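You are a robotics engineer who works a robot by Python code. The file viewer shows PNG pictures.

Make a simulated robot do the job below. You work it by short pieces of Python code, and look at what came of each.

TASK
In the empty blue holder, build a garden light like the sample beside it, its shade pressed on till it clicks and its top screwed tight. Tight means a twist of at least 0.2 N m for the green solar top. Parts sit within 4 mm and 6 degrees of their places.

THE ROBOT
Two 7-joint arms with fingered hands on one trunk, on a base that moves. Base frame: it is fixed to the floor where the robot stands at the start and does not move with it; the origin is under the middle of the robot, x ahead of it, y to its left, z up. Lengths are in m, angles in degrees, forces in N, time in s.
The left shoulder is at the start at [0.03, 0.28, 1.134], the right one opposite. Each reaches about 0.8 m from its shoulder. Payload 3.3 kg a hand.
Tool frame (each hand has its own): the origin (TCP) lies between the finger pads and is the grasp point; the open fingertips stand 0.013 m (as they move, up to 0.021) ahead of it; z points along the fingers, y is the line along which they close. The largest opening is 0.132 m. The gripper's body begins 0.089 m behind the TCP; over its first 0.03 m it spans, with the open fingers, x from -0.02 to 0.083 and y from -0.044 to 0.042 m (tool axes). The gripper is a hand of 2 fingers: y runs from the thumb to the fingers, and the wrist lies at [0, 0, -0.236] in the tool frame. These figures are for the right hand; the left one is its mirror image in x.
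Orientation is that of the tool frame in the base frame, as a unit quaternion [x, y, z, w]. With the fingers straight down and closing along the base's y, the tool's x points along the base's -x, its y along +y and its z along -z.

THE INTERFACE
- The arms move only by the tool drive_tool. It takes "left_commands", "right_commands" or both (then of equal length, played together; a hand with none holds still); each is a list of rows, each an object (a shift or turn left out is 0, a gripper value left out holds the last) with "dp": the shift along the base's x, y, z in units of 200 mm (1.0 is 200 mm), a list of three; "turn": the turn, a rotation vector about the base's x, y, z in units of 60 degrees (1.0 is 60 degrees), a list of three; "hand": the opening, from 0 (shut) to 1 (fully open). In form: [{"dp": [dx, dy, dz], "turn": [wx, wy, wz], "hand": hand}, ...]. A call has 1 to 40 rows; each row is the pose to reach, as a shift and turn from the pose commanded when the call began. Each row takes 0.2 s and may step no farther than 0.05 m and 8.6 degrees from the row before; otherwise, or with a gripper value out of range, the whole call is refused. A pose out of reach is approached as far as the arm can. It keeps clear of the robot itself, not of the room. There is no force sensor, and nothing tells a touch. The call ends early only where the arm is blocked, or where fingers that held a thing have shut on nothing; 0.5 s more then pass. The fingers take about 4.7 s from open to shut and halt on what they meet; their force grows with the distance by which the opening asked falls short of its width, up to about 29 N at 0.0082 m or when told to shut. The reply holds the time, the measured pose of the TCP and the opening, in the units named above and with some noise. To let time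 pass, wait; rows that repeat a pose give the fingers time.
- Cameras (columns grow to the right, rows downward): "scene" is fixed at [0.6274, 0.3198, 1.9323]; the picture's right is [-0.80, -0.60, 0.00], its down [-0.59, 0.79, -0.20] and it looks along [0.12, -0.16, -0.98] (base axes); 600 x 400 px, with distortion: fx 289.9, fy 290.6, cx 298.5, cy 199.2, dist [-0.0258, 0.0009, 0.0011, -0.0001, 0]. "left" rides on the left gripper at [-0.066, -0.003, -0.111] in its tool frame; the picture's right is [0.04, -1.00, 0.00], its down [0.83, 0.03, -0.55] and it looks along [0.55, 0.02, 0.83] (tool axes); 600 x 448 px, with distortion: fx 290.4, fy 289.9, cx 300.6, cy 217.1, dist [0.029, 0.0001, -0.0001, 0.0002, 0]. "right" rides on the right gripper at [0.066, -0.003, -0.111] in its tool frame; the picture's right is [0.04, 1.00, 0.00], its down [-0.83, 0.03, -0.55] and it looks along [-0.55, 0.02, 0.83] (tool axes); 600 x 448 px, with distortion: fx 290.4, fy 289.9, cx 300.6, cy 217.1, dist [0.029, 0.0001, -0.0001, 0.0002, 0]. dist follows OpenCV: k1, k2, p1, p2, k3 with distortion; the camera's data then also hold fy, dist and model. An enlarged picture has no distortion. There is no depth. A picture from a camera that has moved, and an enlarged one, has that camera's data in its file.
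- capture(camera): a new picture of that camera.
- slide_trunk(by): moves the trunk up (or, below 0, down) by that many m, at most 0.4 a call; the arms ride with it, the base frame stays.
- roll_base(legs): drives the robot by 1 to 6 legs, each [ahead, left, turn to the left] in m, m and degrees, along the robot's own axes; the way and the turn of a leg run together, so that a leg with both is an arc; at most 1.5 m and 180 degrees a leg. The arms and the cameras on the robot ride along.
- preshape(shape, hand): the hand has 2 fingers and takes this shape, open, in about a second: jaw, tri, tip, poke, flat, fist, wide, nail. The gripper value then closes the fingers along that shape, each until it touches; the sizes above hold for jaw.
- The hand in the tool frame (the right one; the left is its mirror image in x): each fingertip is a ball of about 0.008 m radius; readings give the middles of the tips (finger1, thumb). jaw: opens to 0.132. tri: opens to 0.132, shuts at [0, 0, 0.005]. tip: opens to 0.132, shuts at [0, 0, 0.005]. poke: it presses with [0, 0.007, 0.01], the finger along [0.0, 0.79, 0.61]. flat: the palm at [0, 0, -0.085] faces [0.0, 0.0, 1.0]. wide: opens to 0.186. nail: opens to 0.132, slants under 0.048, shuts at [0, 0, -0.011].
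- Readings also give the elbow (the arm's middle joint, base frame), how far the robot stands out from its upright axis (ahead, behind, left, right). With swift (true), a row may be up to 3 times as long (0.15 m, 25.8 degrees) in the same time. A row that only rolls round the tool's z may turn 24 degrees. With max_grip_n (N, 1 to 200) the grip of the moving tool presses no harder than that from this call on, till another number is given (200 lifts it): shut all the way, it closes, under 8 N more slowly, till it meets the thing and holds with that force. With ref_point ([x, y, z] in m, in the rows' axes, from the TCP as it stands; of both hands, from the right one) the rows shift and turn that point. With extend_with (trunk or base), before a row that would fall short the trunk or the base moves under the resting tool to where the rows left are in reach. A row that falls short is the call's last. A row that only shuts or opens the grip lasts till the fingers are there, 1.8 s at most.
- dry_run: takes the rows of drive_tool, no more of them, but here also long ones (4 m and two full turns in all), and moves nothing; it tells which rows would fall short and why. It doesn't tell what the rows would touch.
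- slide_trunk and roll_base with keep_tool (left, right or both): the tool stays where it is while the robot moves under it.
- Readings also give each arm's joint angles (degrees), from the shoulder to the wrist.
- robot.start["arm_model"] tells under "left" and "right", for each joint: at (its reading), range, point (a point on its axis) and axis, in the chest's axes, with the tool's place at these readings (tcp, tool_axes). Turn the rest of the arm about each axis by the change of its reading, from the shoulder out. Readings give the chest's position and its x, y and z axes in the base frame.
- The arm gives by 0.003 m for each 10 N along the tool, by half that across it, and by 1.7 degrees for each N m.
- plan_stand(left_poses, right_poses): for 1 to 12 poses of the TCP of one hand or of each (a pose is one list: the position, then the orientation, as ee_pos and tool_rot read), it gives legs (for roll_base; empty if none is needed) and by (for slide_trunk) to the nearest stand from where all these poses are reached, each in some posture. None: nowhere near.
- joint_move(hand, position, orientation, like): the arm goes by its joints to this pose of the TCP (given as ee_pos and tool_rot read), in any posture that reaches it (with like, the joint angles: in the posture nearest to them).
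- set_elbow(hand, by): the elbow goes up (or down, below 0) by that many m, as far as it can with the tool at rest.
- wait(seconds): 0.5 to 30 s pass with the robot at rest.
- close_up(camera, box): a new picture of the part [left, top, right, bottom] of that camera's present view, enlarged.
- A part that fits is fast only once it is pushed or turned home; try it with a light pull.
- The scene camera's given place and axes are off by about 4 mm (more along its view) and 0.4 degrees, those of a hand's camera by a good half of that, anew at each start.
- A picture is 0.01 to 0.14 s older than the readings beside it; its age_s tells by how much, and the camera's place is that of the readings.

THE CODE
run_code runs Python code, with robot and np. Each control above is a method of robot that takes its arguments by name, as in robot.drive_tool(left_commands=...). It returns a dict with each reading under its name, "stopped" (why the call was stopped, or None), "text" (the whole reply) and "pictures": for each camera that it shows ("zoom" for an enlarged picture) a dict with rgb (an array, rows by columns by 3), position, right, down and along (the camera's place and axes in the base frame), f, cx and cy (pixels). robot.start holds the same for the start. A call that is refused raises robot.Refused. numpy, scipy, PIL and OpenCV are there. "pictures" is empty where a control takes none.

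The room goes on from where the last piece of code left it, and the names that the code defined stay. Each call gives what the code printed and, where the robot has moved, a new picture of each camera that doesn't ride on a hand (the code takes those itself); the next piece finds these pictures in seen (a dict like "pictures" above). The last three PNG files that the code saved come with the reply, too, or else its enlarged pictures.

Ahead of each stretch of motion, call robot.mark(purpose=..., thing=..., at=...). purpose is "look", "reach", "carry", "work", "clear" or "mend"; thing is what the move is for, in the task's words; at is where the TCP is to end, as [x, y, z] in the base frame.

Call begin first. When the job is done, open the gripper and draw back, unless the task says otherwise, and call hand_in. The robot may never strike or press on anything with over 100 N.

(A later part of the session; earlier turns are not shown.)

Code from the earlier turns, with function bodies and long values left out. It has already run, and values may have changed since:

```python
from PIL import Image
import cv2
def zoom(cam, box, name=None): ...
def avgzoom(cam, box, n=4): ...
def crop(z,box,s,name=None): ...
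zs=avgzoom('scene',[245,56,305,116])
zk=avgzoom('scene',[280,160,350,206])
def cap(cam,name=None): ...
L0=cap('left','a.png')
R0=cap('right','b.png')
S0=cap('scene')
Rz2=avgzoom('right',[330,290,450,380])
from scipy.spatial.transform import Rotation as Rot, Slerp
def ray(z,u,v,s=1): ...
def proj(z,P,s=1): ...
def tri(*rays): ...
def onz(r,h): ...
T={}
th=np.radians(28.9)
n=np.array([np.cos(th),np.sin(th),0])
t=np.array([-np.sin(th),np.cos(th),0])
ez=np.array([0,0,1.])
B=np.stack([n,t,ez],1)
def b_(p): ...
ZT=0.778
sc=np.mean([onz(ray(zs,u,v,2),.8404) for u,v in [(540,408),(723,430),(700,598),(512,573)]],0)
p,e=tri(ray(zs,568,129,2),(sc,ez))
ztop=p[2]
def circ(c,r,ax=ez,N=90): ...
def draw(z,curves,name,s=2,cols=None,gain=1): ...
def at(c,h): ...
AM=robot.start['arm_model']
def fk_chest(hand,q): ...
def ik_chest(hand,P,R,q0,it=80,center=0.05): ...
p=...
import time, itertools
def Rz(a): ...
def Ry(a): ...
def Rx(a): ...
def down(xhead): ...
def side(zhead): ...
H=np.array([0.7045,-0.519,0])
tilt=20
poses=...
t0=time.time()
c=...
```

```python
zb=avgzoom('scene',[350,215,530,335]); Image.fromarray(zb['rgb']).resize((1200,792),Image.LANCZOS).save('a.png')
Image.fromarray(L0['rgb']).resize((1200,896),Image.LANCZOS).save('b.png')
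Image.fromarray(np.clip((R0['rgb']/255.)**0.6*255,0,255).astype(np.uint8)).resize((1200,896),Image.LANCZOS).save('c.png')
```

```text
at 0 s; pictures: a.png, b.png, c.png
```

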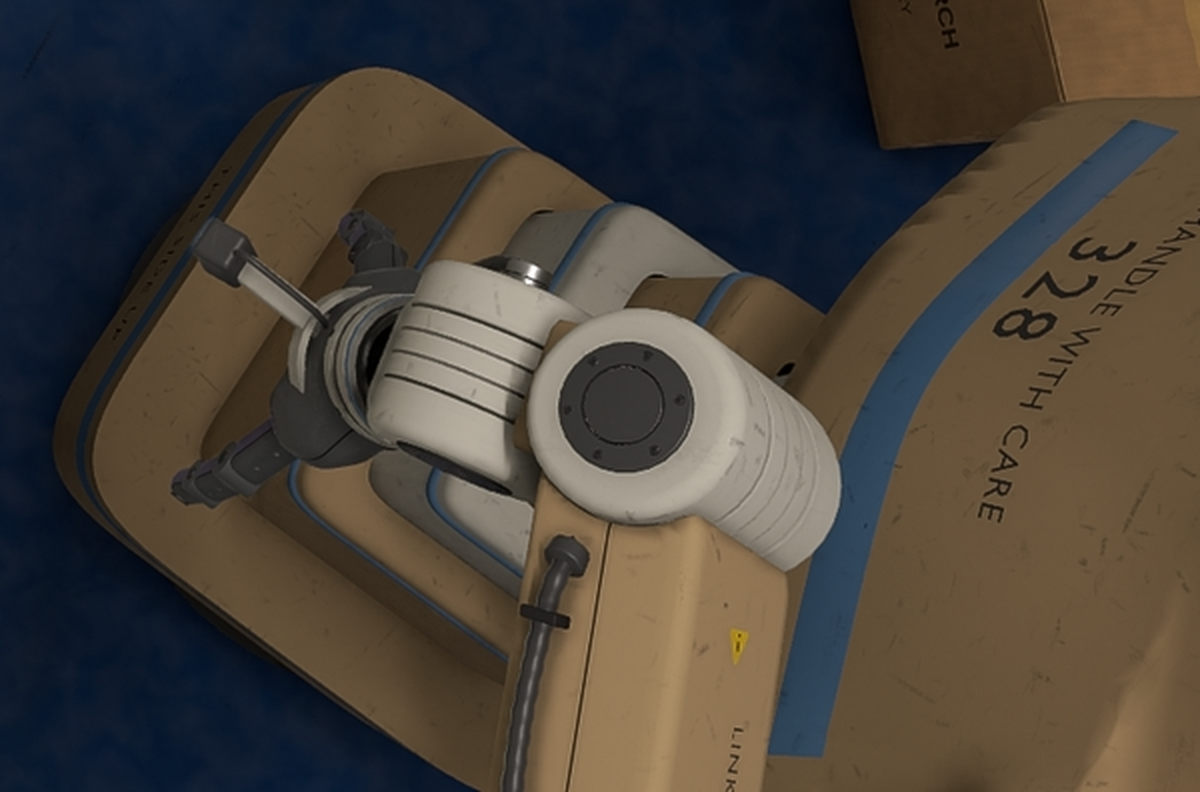

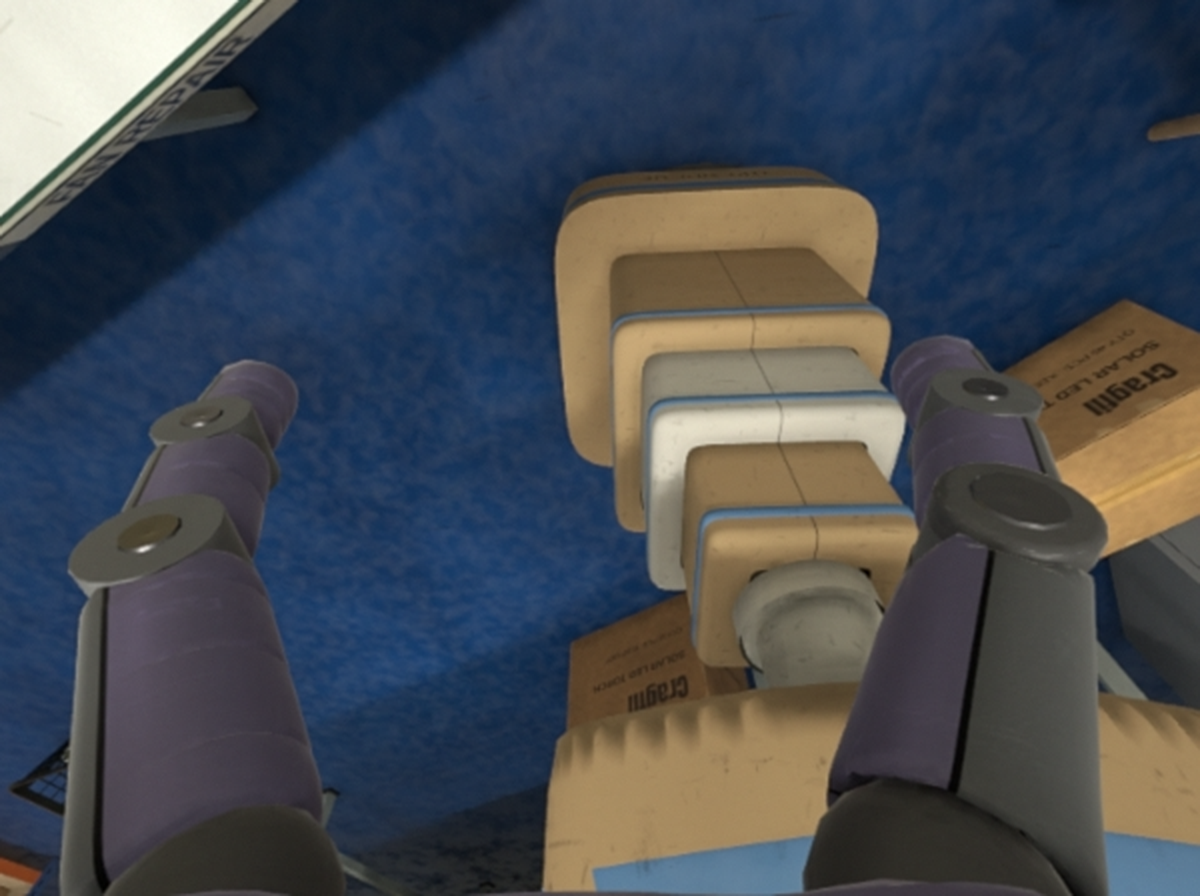

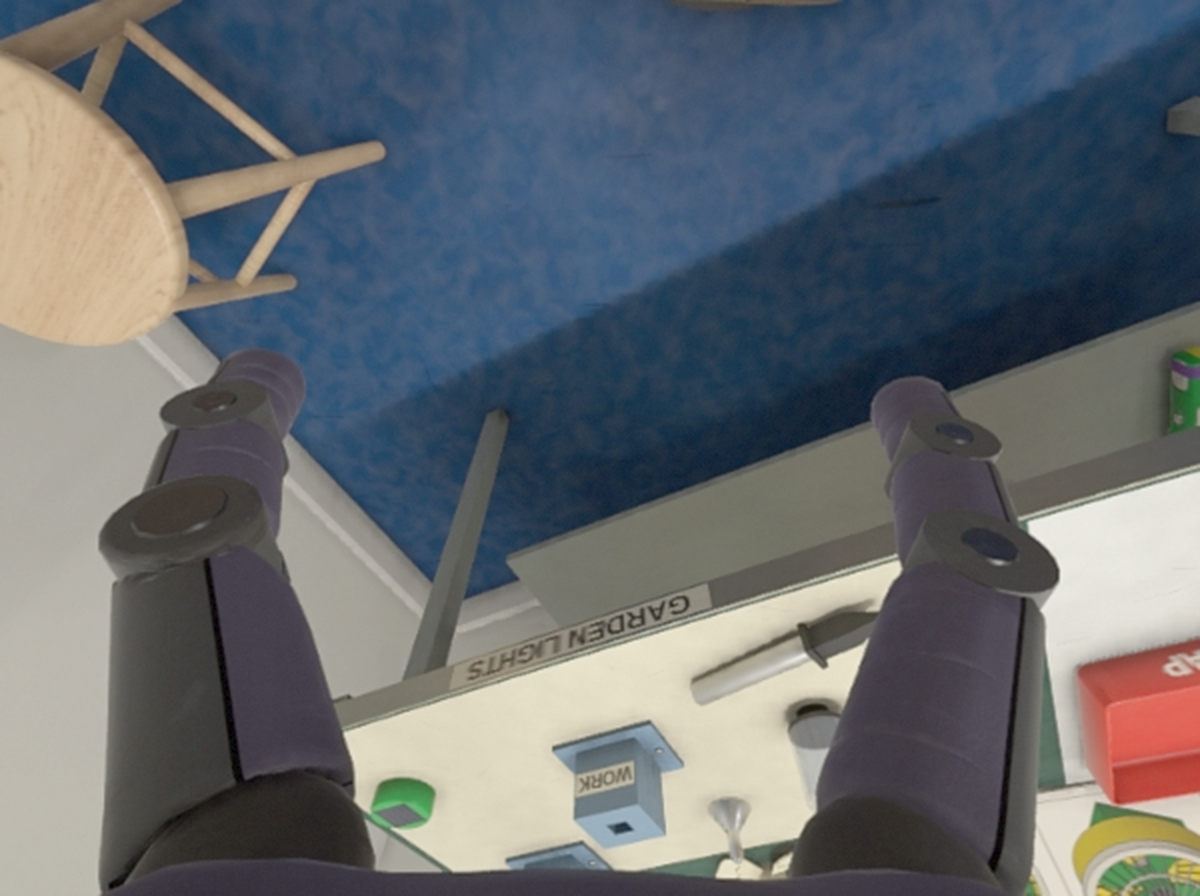

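```python
def onplane(r,p0,nn):
    o,d=r; return o+d*((np.array(p0)-o)@nn)/(d@nn)
for u,v in [(718,252),(752,310),(777,398),(814,510),(880,685),(950,690),(720,185),(705,167)]:
    print((u,v),onplane(ray(L0,u,v,2),[0,0,0],np.array([0,1.,0])))
for h in (0.25,0.3):
  for u,v in [(556,260),(878,230),(590,460)]: print(h,onz(ray(L0,u,v,2),h))
for u,v in [(860,265),(830,310),(900,215)]: print('chest',onplane(ray(zb,u,v,2),[0,0,0],np.array([0,1.,0])))
print('stool foot',b_(onz(ray(L0,1150,133,2),0)))
print(list(poses))
for (bn,bt,hd) in [(0.30,-0.37,0),(0.33,-0.37,0),(0.35,-0.38,0),(0.32,-0.37,12),(0.32,-0.38,-12)]:
  for cz in (1.134,1.2,1.27,1.34):
    C=Rz(hd)@Ry(2.84); c=np.array([bn,bt,cz])+Rz(hd)@[0.0145,0,0]
    out=[]
    for k,(h,P,R) in poses.items():
        best=-99
        for q0 in ([123,17,-102,101,-81,28,0],[40,40,-40,90,-30,0,0]):
            q,err,m,el=ik_chest(h,C.T@(np.array(P)-c),C.T@R,q0,it=50)
            best=max(best,m if err<0.002 else -err*1000)
        out.append(int(best))
    print(bn,bt,hd,cz,out)
```

```text
(718, 252) [0.1676 0.     0.2107]
(752, 310) [0.1694 0.     0.4544]
(777, 398) [0.1286 0.     0.5942]
(814, 510) [0.0985 0.     0.735 ]
(880, 685) [0.0779 0.     0.8859]
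(950, 690) [0.1505 0.     0.9359]
(720, 185) [0.2594 0.     0.1876]
(705, 167) [0.26   0.     0.0359]
0.25 [0.1777 0.2476 0.25  ]
0.25 [ 0.1999 -0.2199  0.25  ]
0.25 [-0.1933  0.2162  0.25  ]
0.3 [0.1927 0.2431 0.3   ]
0.3 [ 0.2136 -0.1975  0.3   ]
0.3 [-0.1569  0.2135  0.3   ]
chest [0.2057 0.     1.084 ]
chest [0.1709 0.     1.0119]
chest [0.2386 0.     1.1564]
stool foot [-0.1271 -0.7805  0.    ]
['stakeG', 'insN', 'insT', 'greenG', 'screw', 'RshadeG', 'RreflG', 'LshadeG', 'LreflG', 'Lplace']
0.3 -0.37 0 1.134 [25, 5, 27, 11, 13, -50, -99, 12, -99, -99]
0.3 -0.37 0 1.2 [24, 17, 28, 14, 15, -74, -99, 11, -99, -99]
0.3 -0.37 0 1.27 [26, 27, 29, 19, 16, -99, -99, 8, -99, -99]
0.3 -0.37 0 1.34 [22, 26, 34, 26, 16, -99, -99, -21, -99, -99]
0.33 -0.37 0 1.134 [25, 1, 27, 10, 13, -8, 0, 15, -99, -99]
0.33 -0.37 0 1.2 [24, 13, 29, 14, 15, -26, -63, 14, -99, -99]
0.33 -0.37 0 1.27 [25, 28, 30, 19, 17, -75, -99, 13, -99, -99]
0.33 -0.37 0 1.34 [26, 27, 31, 26, 17, -99, -99, 8, -99, -99]
0.35 -0.38 0 1.134 [25, 0, 28, 10, 14, -11, 6, 18, -99, -99]
0.35 -0.38 0 1.2 [24, 12, 29, 14, 16, -25, 3, 16, -99, -99]
0.35 -0.38 0 1.27 [25, 27, 30, 19, 17, -66, -99, 15, -99, -99]
0.35 -0.38 0 1.34 [25, 26, 31, 26, 18, -24, -99, 14, -99, -99]
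0.32 -0.37 12 1.134 [24, -50, 31, 4, 9, 16, 13, -47, -99, -99]
0.32 -0.37 12 1.2 [24, 7, 33, 13, 12, 15, 13, -70, -99, -99]
0.32 -0.37 12 1.27 [27, 23, 33, 23, 14, 14, 17, -99, -99, -99]
0.32 -0.37 12 1.34 [34, 27, 34, 32, 15, 10, -65, -99, -99, -99]
0.32 -0.38 -12 1.134 [14, 10, 25, 14, 12, -99, -99, 17, -99, -60]
0.32 -0.38 -12 1.2 [13, 22, 27, 15, 16, -99, -99, 17, -99, -62]
0.32 -0.38 -12 1.27 [11, 25, 28, 18, 17, -99, -99, 16, -99, -63]
0.32 -0.38 -12 1.34 [3, 23, 22, 23, 17, -99, -99, 17, -99, -71]
at 0 s; pictures: none, as the robot has not moved
```

```python
pk=['stakeG','insN','greenG','screw','RshadeG','RreflG']
print(pk)
for (bn,bt,hd) in [(0.30,-0.33,10),(0.30,-0.30,8),(0.31,-0.31,5),(0.32,-0.30,0),(0.29,-0.31,15),(0.28,-0.28,12),(0.32,-0.27,0)]:
  for cz in (1.22,1.26,1.3):
    C=Rz(hd)@Ry(2.84); c=np.array([bn,bt,cz])+Rz(hd)@[0.0145,0,0]
    out=[]
    for k in pk:
        h,P,R=poses[k]
        best=-99
        for q0 in ([123,17,-102,101,-81,28,0],[40,40,-40,90,-30,0,0]):
            q,err,m,el=ik_chest(h,C.T@(np.array(P)-c),C.T@R,q0,it=50)
            best=max(best,m if err<0.002 else -err*1000)
        out.append(int(best))
    f=Rz(hd).T@(np.array([0.165,-0.68,0])-[bn,bt,0]); d=np.maximum(np.abs(f[:2])-[0.19,0.17],0)
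    print(bn,bt,hd,cz,out,'stool clr',round(np.linalg.norm(d)-0.09-0.02,3))
```

```text
['stakeG', 'insN', 'greenG', 'screw', 'RshadeG', 'RreflG']
0.3 -0.33 10 1.22 [25, 10, 16, 11, 15, 15] stool clr 0.041
0.3 -0.33 10 1.26 [27, 19, 21, 12, 15, 14] stool clr 0.041
0.3 -0.33 10 1.3 [30, 29, 27, 13, 14, -30] stool clr 0.041
0.3 -0.3 8 1.22 [25, 9, 16, 9, 15, 16] stool clr 0.078
0.3 -0.3 8 1.26 [27, 19, 22, 11, 15, 11] stool clr 0.078
0.3 -0.3 8 1.3 [30, 28, 27, 12, 15, -45] stool clr 0.078
0.31 -0.31 5 1.22 [25, 11, 16, 11, 15, 14] stool clr 0.076
0.31 -0.31 5 1.26 [26, 20, 20, 12, 14, 0] stool clr 0.076
0.31 -0.31 5 1.3 [29, 29, 25, 13, 14, -99] stool clr 0.076
0.32 -0.3 0 1.22 [25, 12, 16, 13, 13, -9] stool clr 0.1
0.32 -0.3 0 1.26 [26, 21, 20, 14, 11, -92] stool clr 0.1
0.32 -0.3 0 1.3 [28, 30, 24, 14, 9, -99] stool clr 0.1
0.29 -0.31 15 1.22 [25, 7, 18, 7, 16, 13] stool clr 0.047
0.29 -0.31 15 1.26 [28, 17, 25, 8, 16, 15] stool clr 0.047
0.29 -0.31 15 1.3 [32, 26, 31, 9, 16, 22] stool clr 0.047
0.28 -0.28 12 1.22 [25, 9, 17, 6, 16, 14] stool clr 0.087
0.28 -0.28 12 1.26 [28, 18, 24, 7, 16, 18] stool clr 0.087
0.28 -0.28 12 1.3 [31, 27, 29, 9, 16, 0] stool clr 0.087
0.32 -0.27 0 1.22 [25, 11, 16, 11, 15, 6] stool clr 0.13
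0.32 -0.27 0 1.26 [26, 19, 20, 12, 15, -44] stool clr 0.13
0.32 -0.27 0 1.3 [28, 29, 25, 13, 14, -99] stool clr 0.13
at 0 s; pictures: none, as the robot has not moved
```

```python
STAND=B@np.array([0.325,-0.32,0]); HEAD=28.9+6
def legto(cur,tg,head):
    d=Rz(cur[2]).T@np.array([tg[0]-cur[0],tg[1]-cur[1],0]); a=head-cur[2]; h=np.radians(a)/2
    v=Rz(-a/2)@d*(h/np.sin(h) if abs(h)>1e-6 else 1)
    return [float(v[0]),float(v[1]),float(a)]
endtcp=STAND+Rz(HEAD)@np.array([0.378,-0.156,0.9635+0.135])
robot.mark(purpose="reach",thing="the stake of the garden light",at=endtcp.tolist())
r=robot.slide_trunk(by=0.135); print(r['text'])
def snap(cam='right'):
    r=robot.capture(camera=cam); z=dict(r['pictures'][cam]); z['r']={k:v for k,v in r.items() if k!='pictures'}; return z
R1=snap(); print(R1['r'].keys()); 
Image.fromarray(R1['rgb']).resize((1200,896),Image.LANCZOS).save('a.png')
leg=legto([0,0,0],STAND,HEAD); print(STAND,leg)
r=robot.roll_base(legs=[[0.6*x for x in leg]]); print(r['text'])
R2=snap(); Image.fromarray(R2['rgb']).resize((1200,896),Image.LANCZOS).save('b.png')
```

```text
time_s: 2.2
left_ee_pos: [0.3715, 0.1717, 1.1399]
left_tool_rot: [0.0, 1.0, 0.001, -0.002]
left_gripper_width: 0.1319
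left_shape: jaw
left_fingertips: [[-0.0004, 0.0738, 0.0049], [0.0003, -0.075, 0.0045]]
left_joint angles: [128.7, 18.8, -104.0, 99.0, -83.7, 35.1, -102.3]
left_elbow: [0.2492, 0.3494, 1.4387]
right_ee_pos: [0.3801, -0.1544, 1.0975]
right_tool_rot: [0.0, 1.0, 0.0, -0.002]
right_gripper_width: 0.1319
right_shape: jaw
right_fingertips: [[-0.0001, 0.0739, 0.0052], [0.0001, -0.0745, 0.0046]]
right_joint angles: [120.1, 16.7, -101.1, 98.2, -83.9, 27.5, 80.2]
right_elbow: [0.2766, -0.3396, 1.4048]
trunk travel left (down, up): [-0.55, 0.211]
robot x, y, heading: [0.0003, -0.0011, 0.2]
stands out: [0.464, 0.28, 0.409, 0.396]
chest position: [0.0066, 0.0004, 1.2684]
chest axes: [[0.9999, 0.0, -0.0147], [0.0, 1.0, -0.0001], [0.0147, 0.0001, 0.9999]]
dict_keys(['stopped', 'text', 'taken'])
[ 0.4392 -0.1231  0.    ] [0.38802694769776264, -0.25300809689657927, 34.9]
time_s: 4.4
left_ee_pos: [0.5387, 0.1897, 1.1412]
left_tool_rot: [-0.187, 0.982, 0.0, -0.002]
left_gripper_width: 0.1319
left_shape: jaw
left_fingertips: [[-0.0004, 0.0738, 0.0049], [0.0003, -0.075, 0.0045]]
left_joint angles: [128.8, 19.0, -103.7, 99.6, -83.8, 35.2, -101.9]
left_elbow: [0.3585, 0.3103, 1.4387]
right_ee_pos: [0.6644, -0.1111, 1.0975]
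right_tool_rot: [-0.186, 0.983, 0.0, -0.001]
right_gripper_width: 0.1319
right_shape: jaw
right_fingertips: [[-0.0001, 0.0739, 0.0052], [0.0001, -0.0745, 0.0046]]
right_joint angles: [120.3, 16.9, -100.8, 98.9, -83.9, 27.5, 80.8]
right_elbow: [0.6306, -0.3174, 1.4072]
trunk travel left (down, up): [-0.55, 0.211]
robot x, y, heading: [0.2538, -0.1034, 21.6]
stands out: [0.464, 0.289, 0.408, 0.398]
chest position: [0.264, -0.1014, 1.2676]
chest axes: [[0.9305, 0.3658, -0.0168], [-0.3658, 0.9307, 0.0011], [0.016, 0.0051, 0.9999]]
at 4 s; pictures: scene, a.png, b.png
```

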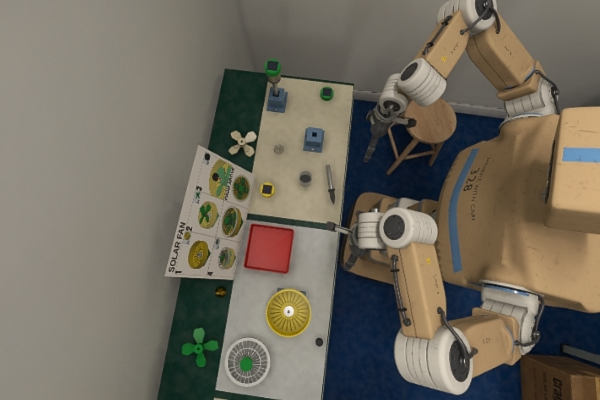

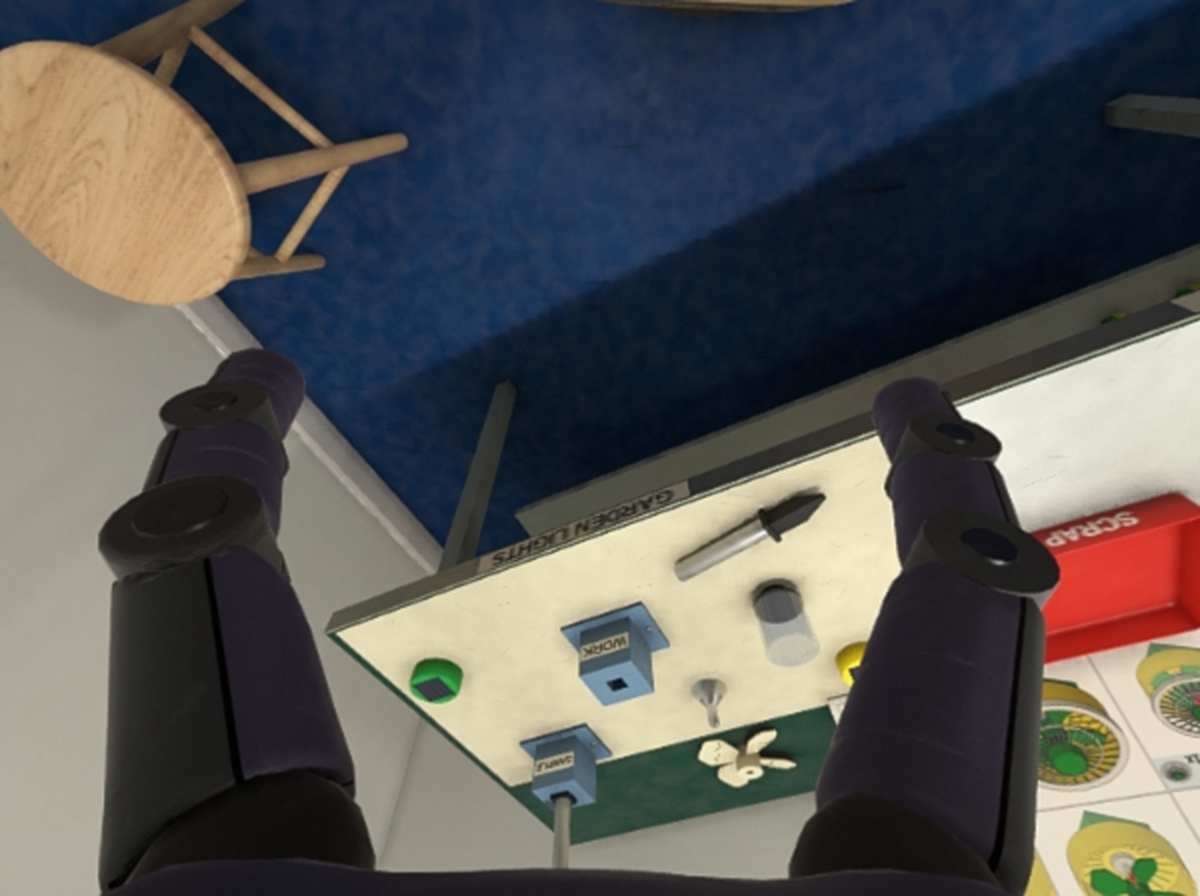

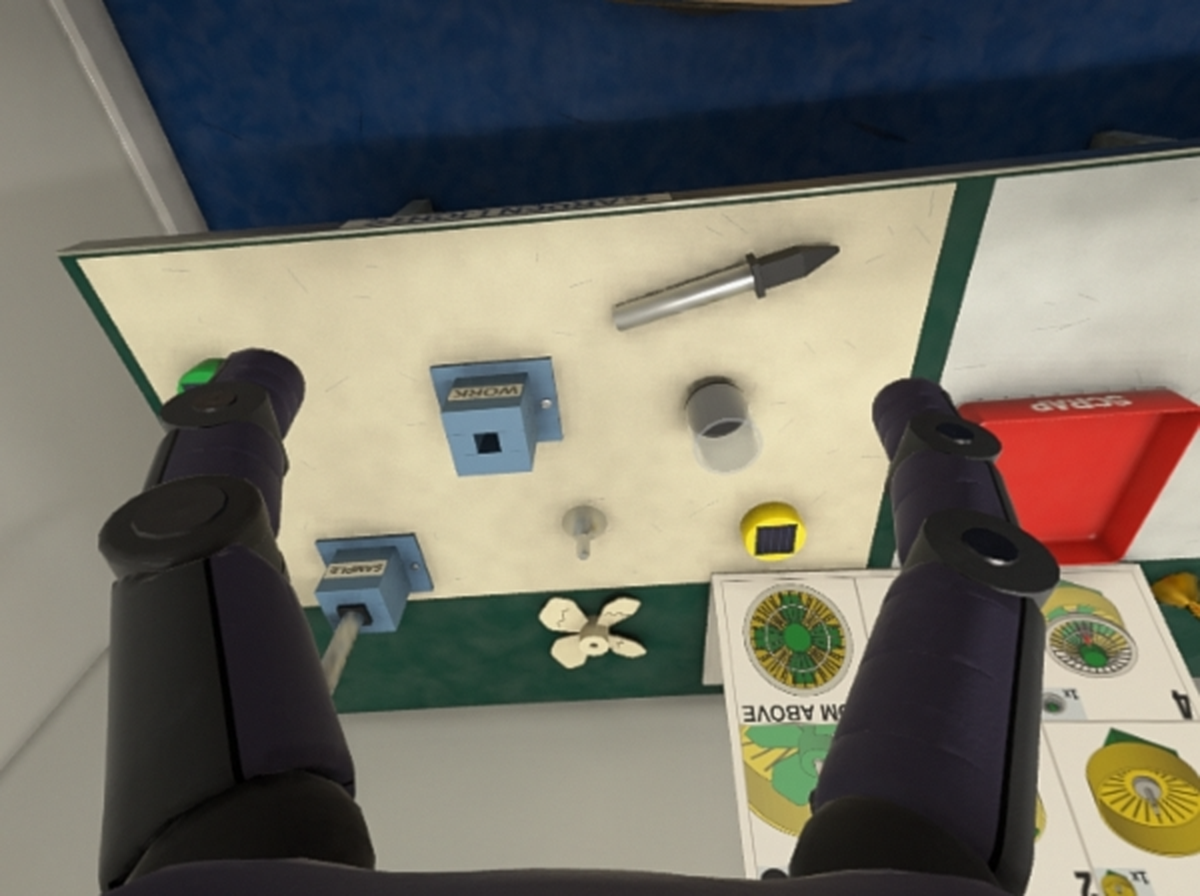

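```python
def show(z,name,s=2,gam=1):
    a=z['rgb'] if gam==1 else np.clip((z['rgb']/255.)**gam*255,0,255).astype(np.uint8)
    Image.fromarray(a).resize((int(a.shape[1]*s),int(a.shape[0]*s)),Image.LANCZOS).save(name)
r2=r
R2h=avgzoom('right',[198,168,298,243]); show(R2h,'a.png')
R2s=avgzoom('right',[298,95,428,185]); show(R2s,'b.png')
leg=legto(r['robot x, y, heading'],STAND,HEAD); print(leg)
r=robot.roll_base(legs=[leg]); print(r['text']); r3=r
R3=snap(); show(R3,'c.png'); print(R3['r'])
print(r['right_tool_rot'],r['right_ee_pos'],R3['position'],R3['right'],R3['down'],R3['along'])
```

```text
[0.1543267320286355, -0.10531613734818428, 13.299999999999997]
time_s: 6.9
left_ee_pos: [0.6462, 0.227, 1.1421]
left_tool_rot: [-0.297, 0.955, 0.0, -0.001]
left_gripper_width: 0.1319
left_shape: jaw
left_fingertips: [[-0.0004, 0.0738, 0.0049], [0.0003, -0.075, 0.0045]]
left_joint angles: [128.7, 18.8, -103.9, 99.1, -83.8, 35.2, -102.3]
left_elbow: [0.4454, 0.302, 1.4394]
right_ee_pos: [0.8373, -0.0388, 1.0989]
right_tool_rot: [-0.298, 0.955, -0.001, -0.001]
right_gripper_width: 0.1319
right_shape: jaw
right_fingertips: [[-0.0001, 0.0739, 0.0052], [0.0001, -0.0745, 0.0046]]
right_joint angles: [120.2, 16.8, -101.0, 98.4, -83.9, 27.5, 80.3]
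right_elbow: [0.8566, -0.2495, 1.4058]
trunk travel left (down, up): [-0.55, 0.211]
robot x, y, heading: [0.4389, -0.1256, 34.5]
stands out: [0.463, 0.311, 0.409, 0.396]
chest position: [0.4445, -0.1232, 1.2676]
chest axes: [[0.8226, 0.5684, -0.0143], [-0.5685, 0.8227, -0.0001], [0.0117, 0.0082, 0.9999]]
{'stopped': None, 'text': 'taken', 'taken': ''}
[-0.298, 0.955, -0.001, -0.001] [0.8373, -0.0388, 1.0989] [ 0.7856 -0.077   1.2088] [-0.6034  0.7974 -0.0014] [0.6653 0.5044 0.5504] [ 0.4397  0.3312 -0.8349]
at 7 s; pictures: scene, a.png, b.png, c.png
```

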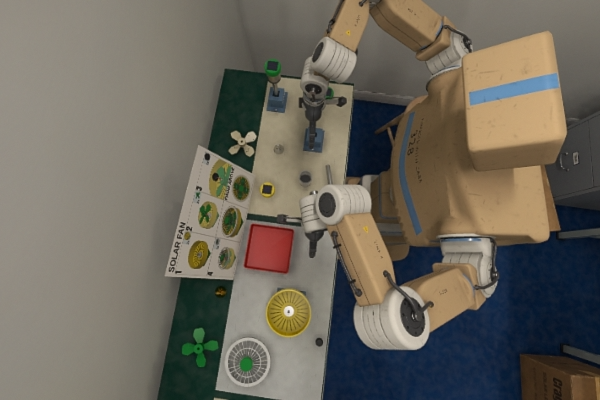

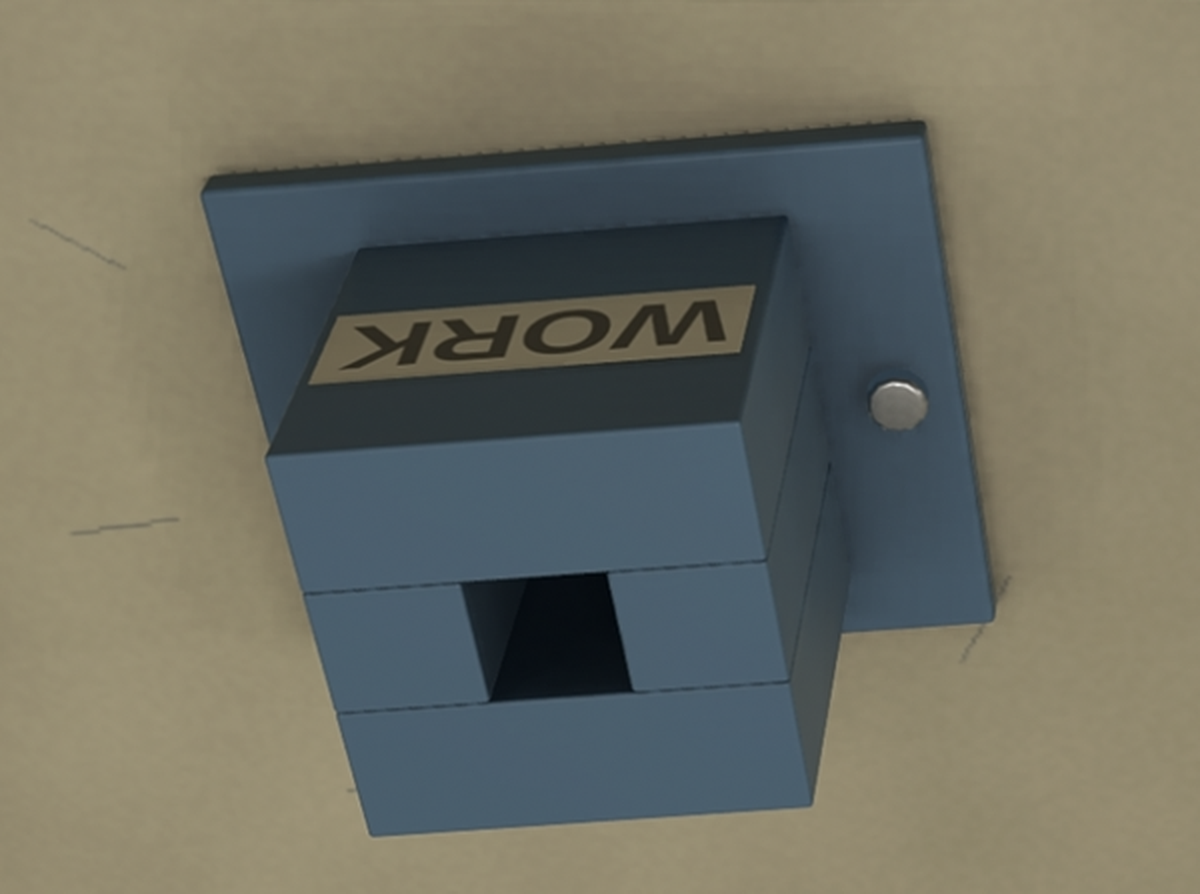

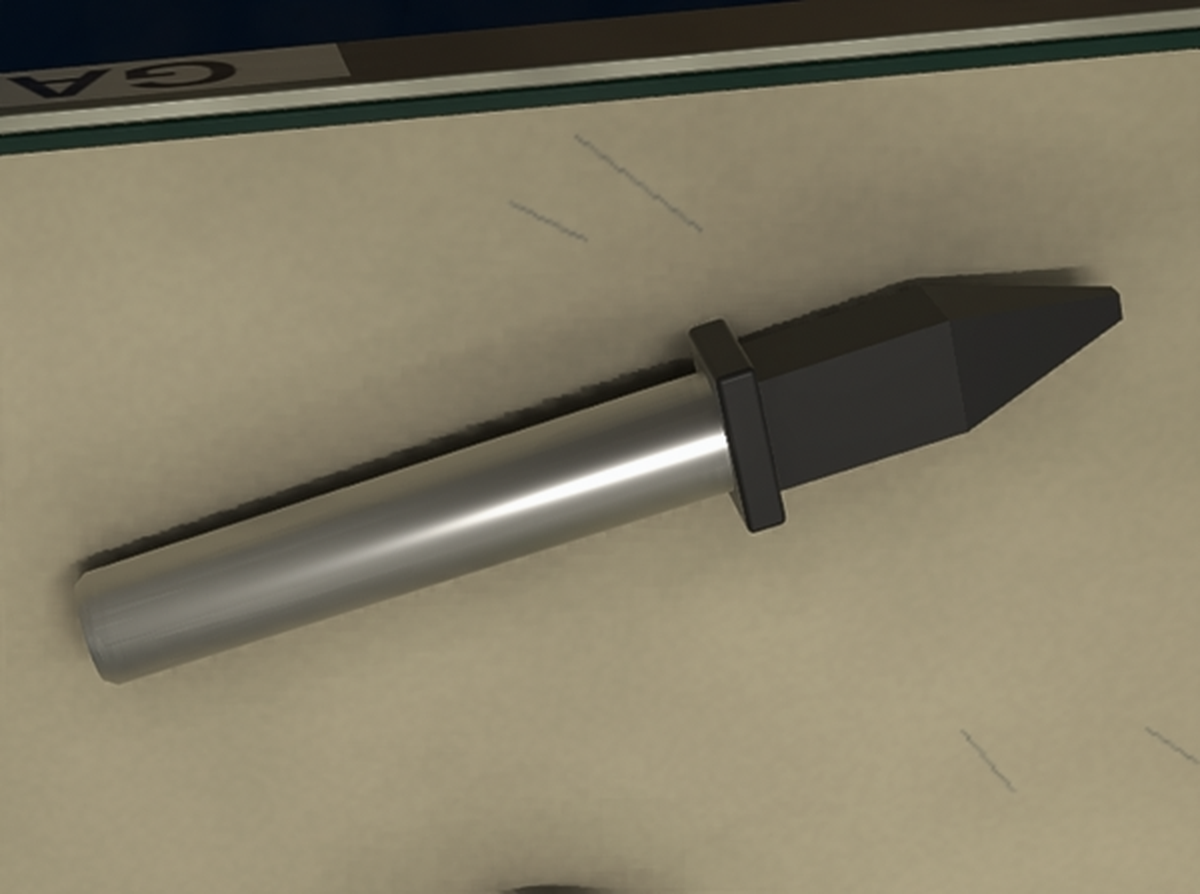

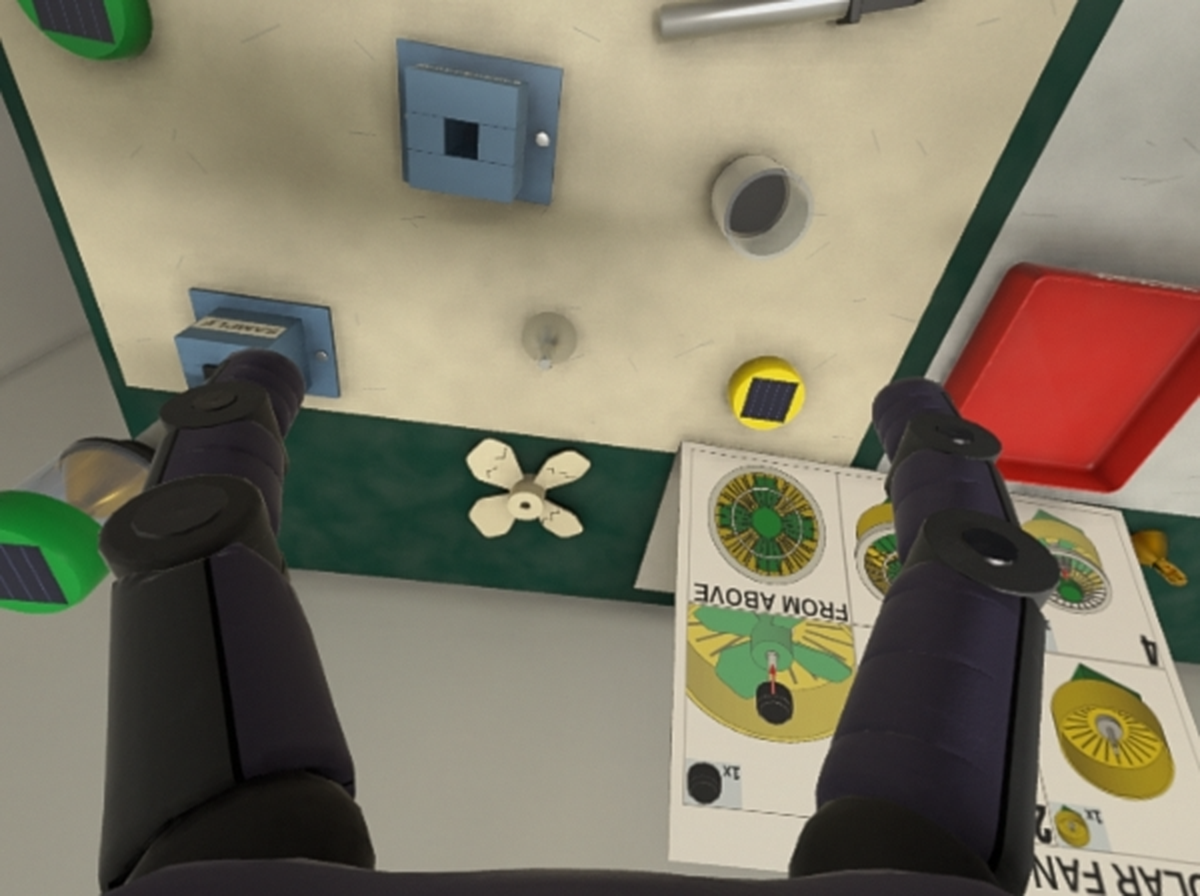

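```python
R3h=avgzoom('right',[180,14,305,108]); show(R3h,'a.png')
R3m=avgzoom('right',[0,205,110,290]); show(R3m,'b.png')
R3r=avgzoom('right',[250,70,420,197]); show(R3r,'c.png')
R3g=avgzoom('right',[0,0,100,75])
```

```text
at 7 s; pictures: a.png, b.png, c.png
```

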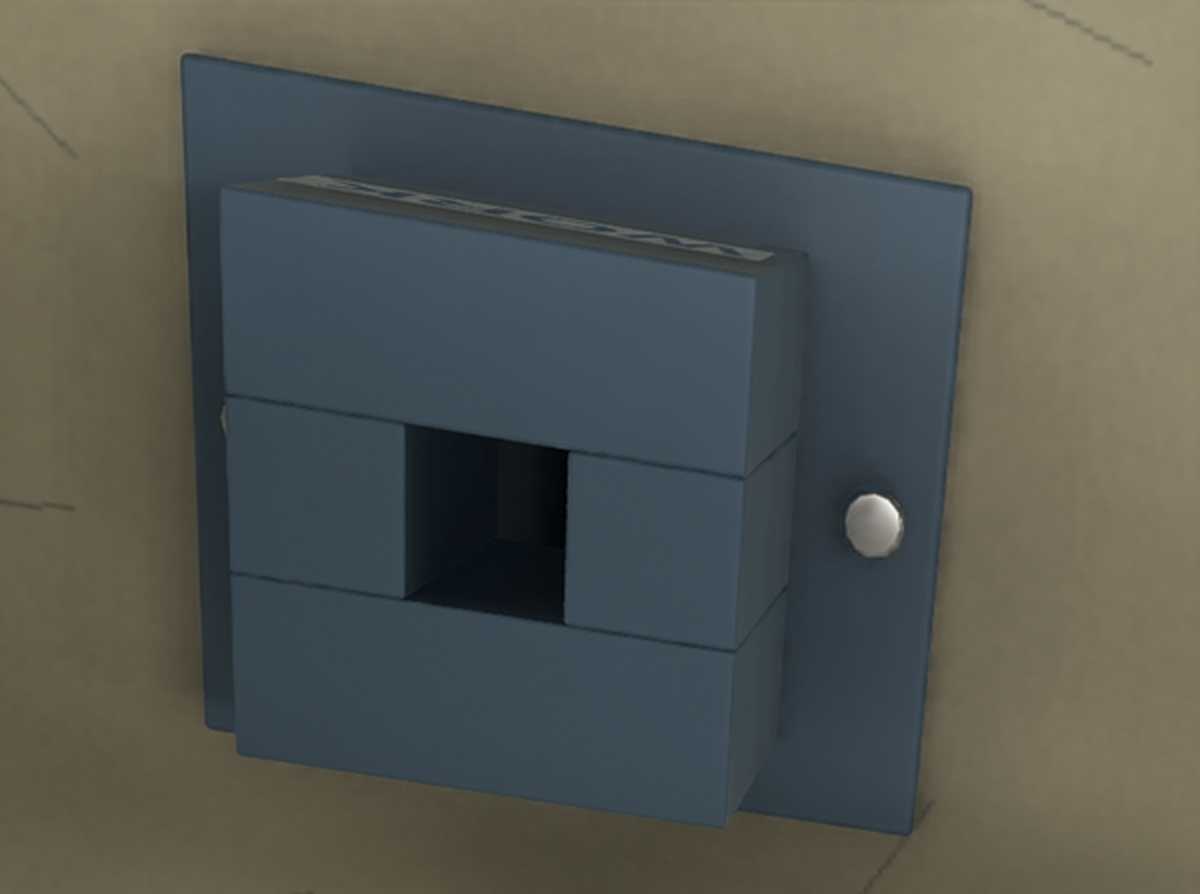

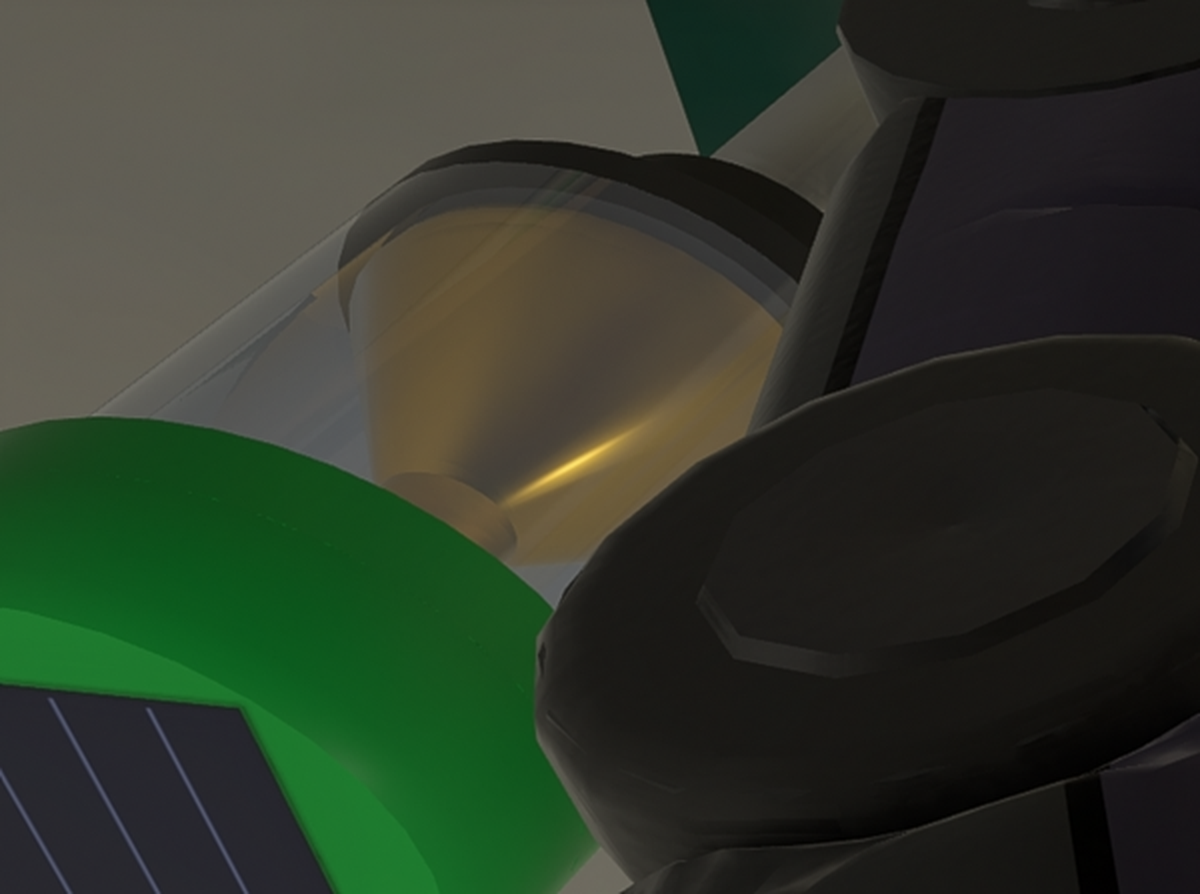

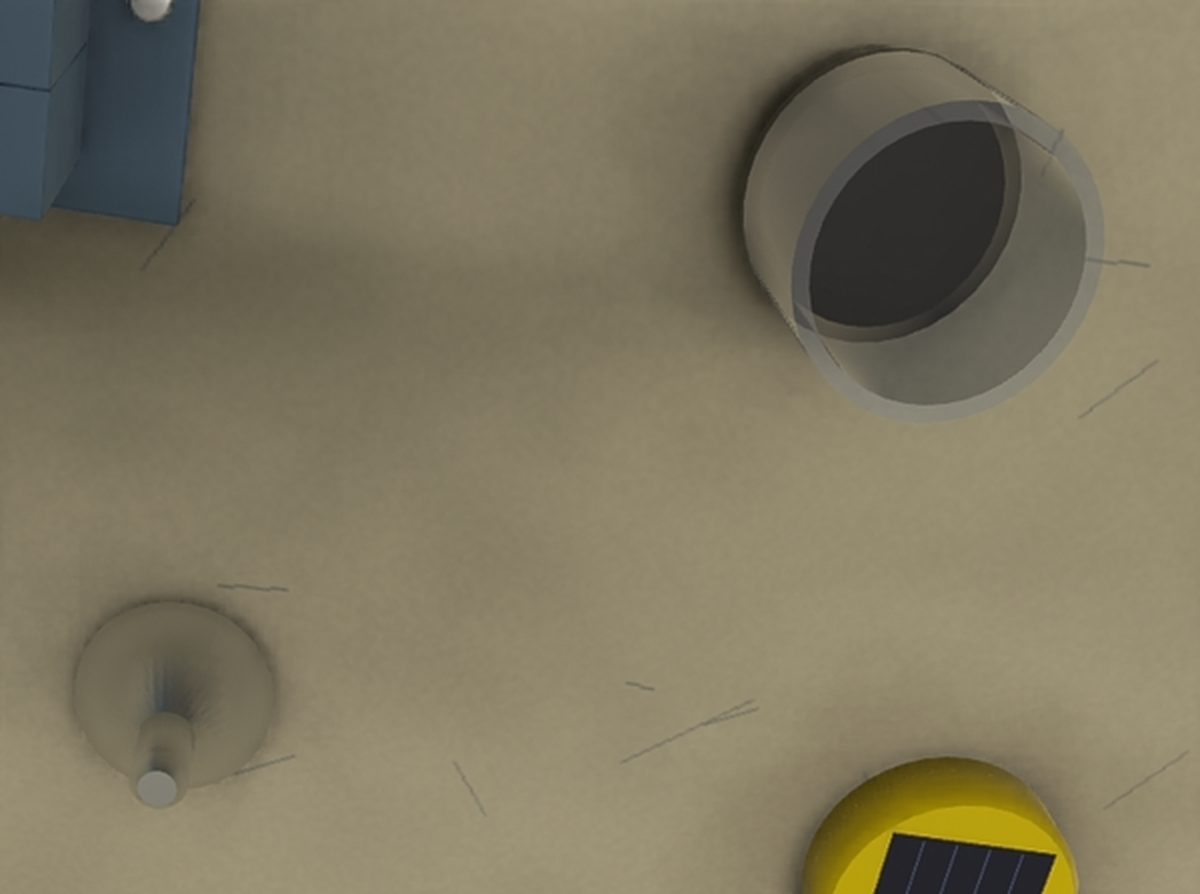

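```python
R3gold=avgzoom('right',[530,250,600,305]); show(R3gold,'a.png')
zg=avgzoom('scene',[195,272,249,308]); show(zg,'b.png')
zz=avgzoom('scene',[130,250,355,400]); show(zz,'c.png')
```

```text
at 7 s; pictures: a.png, b.png, c.png
```

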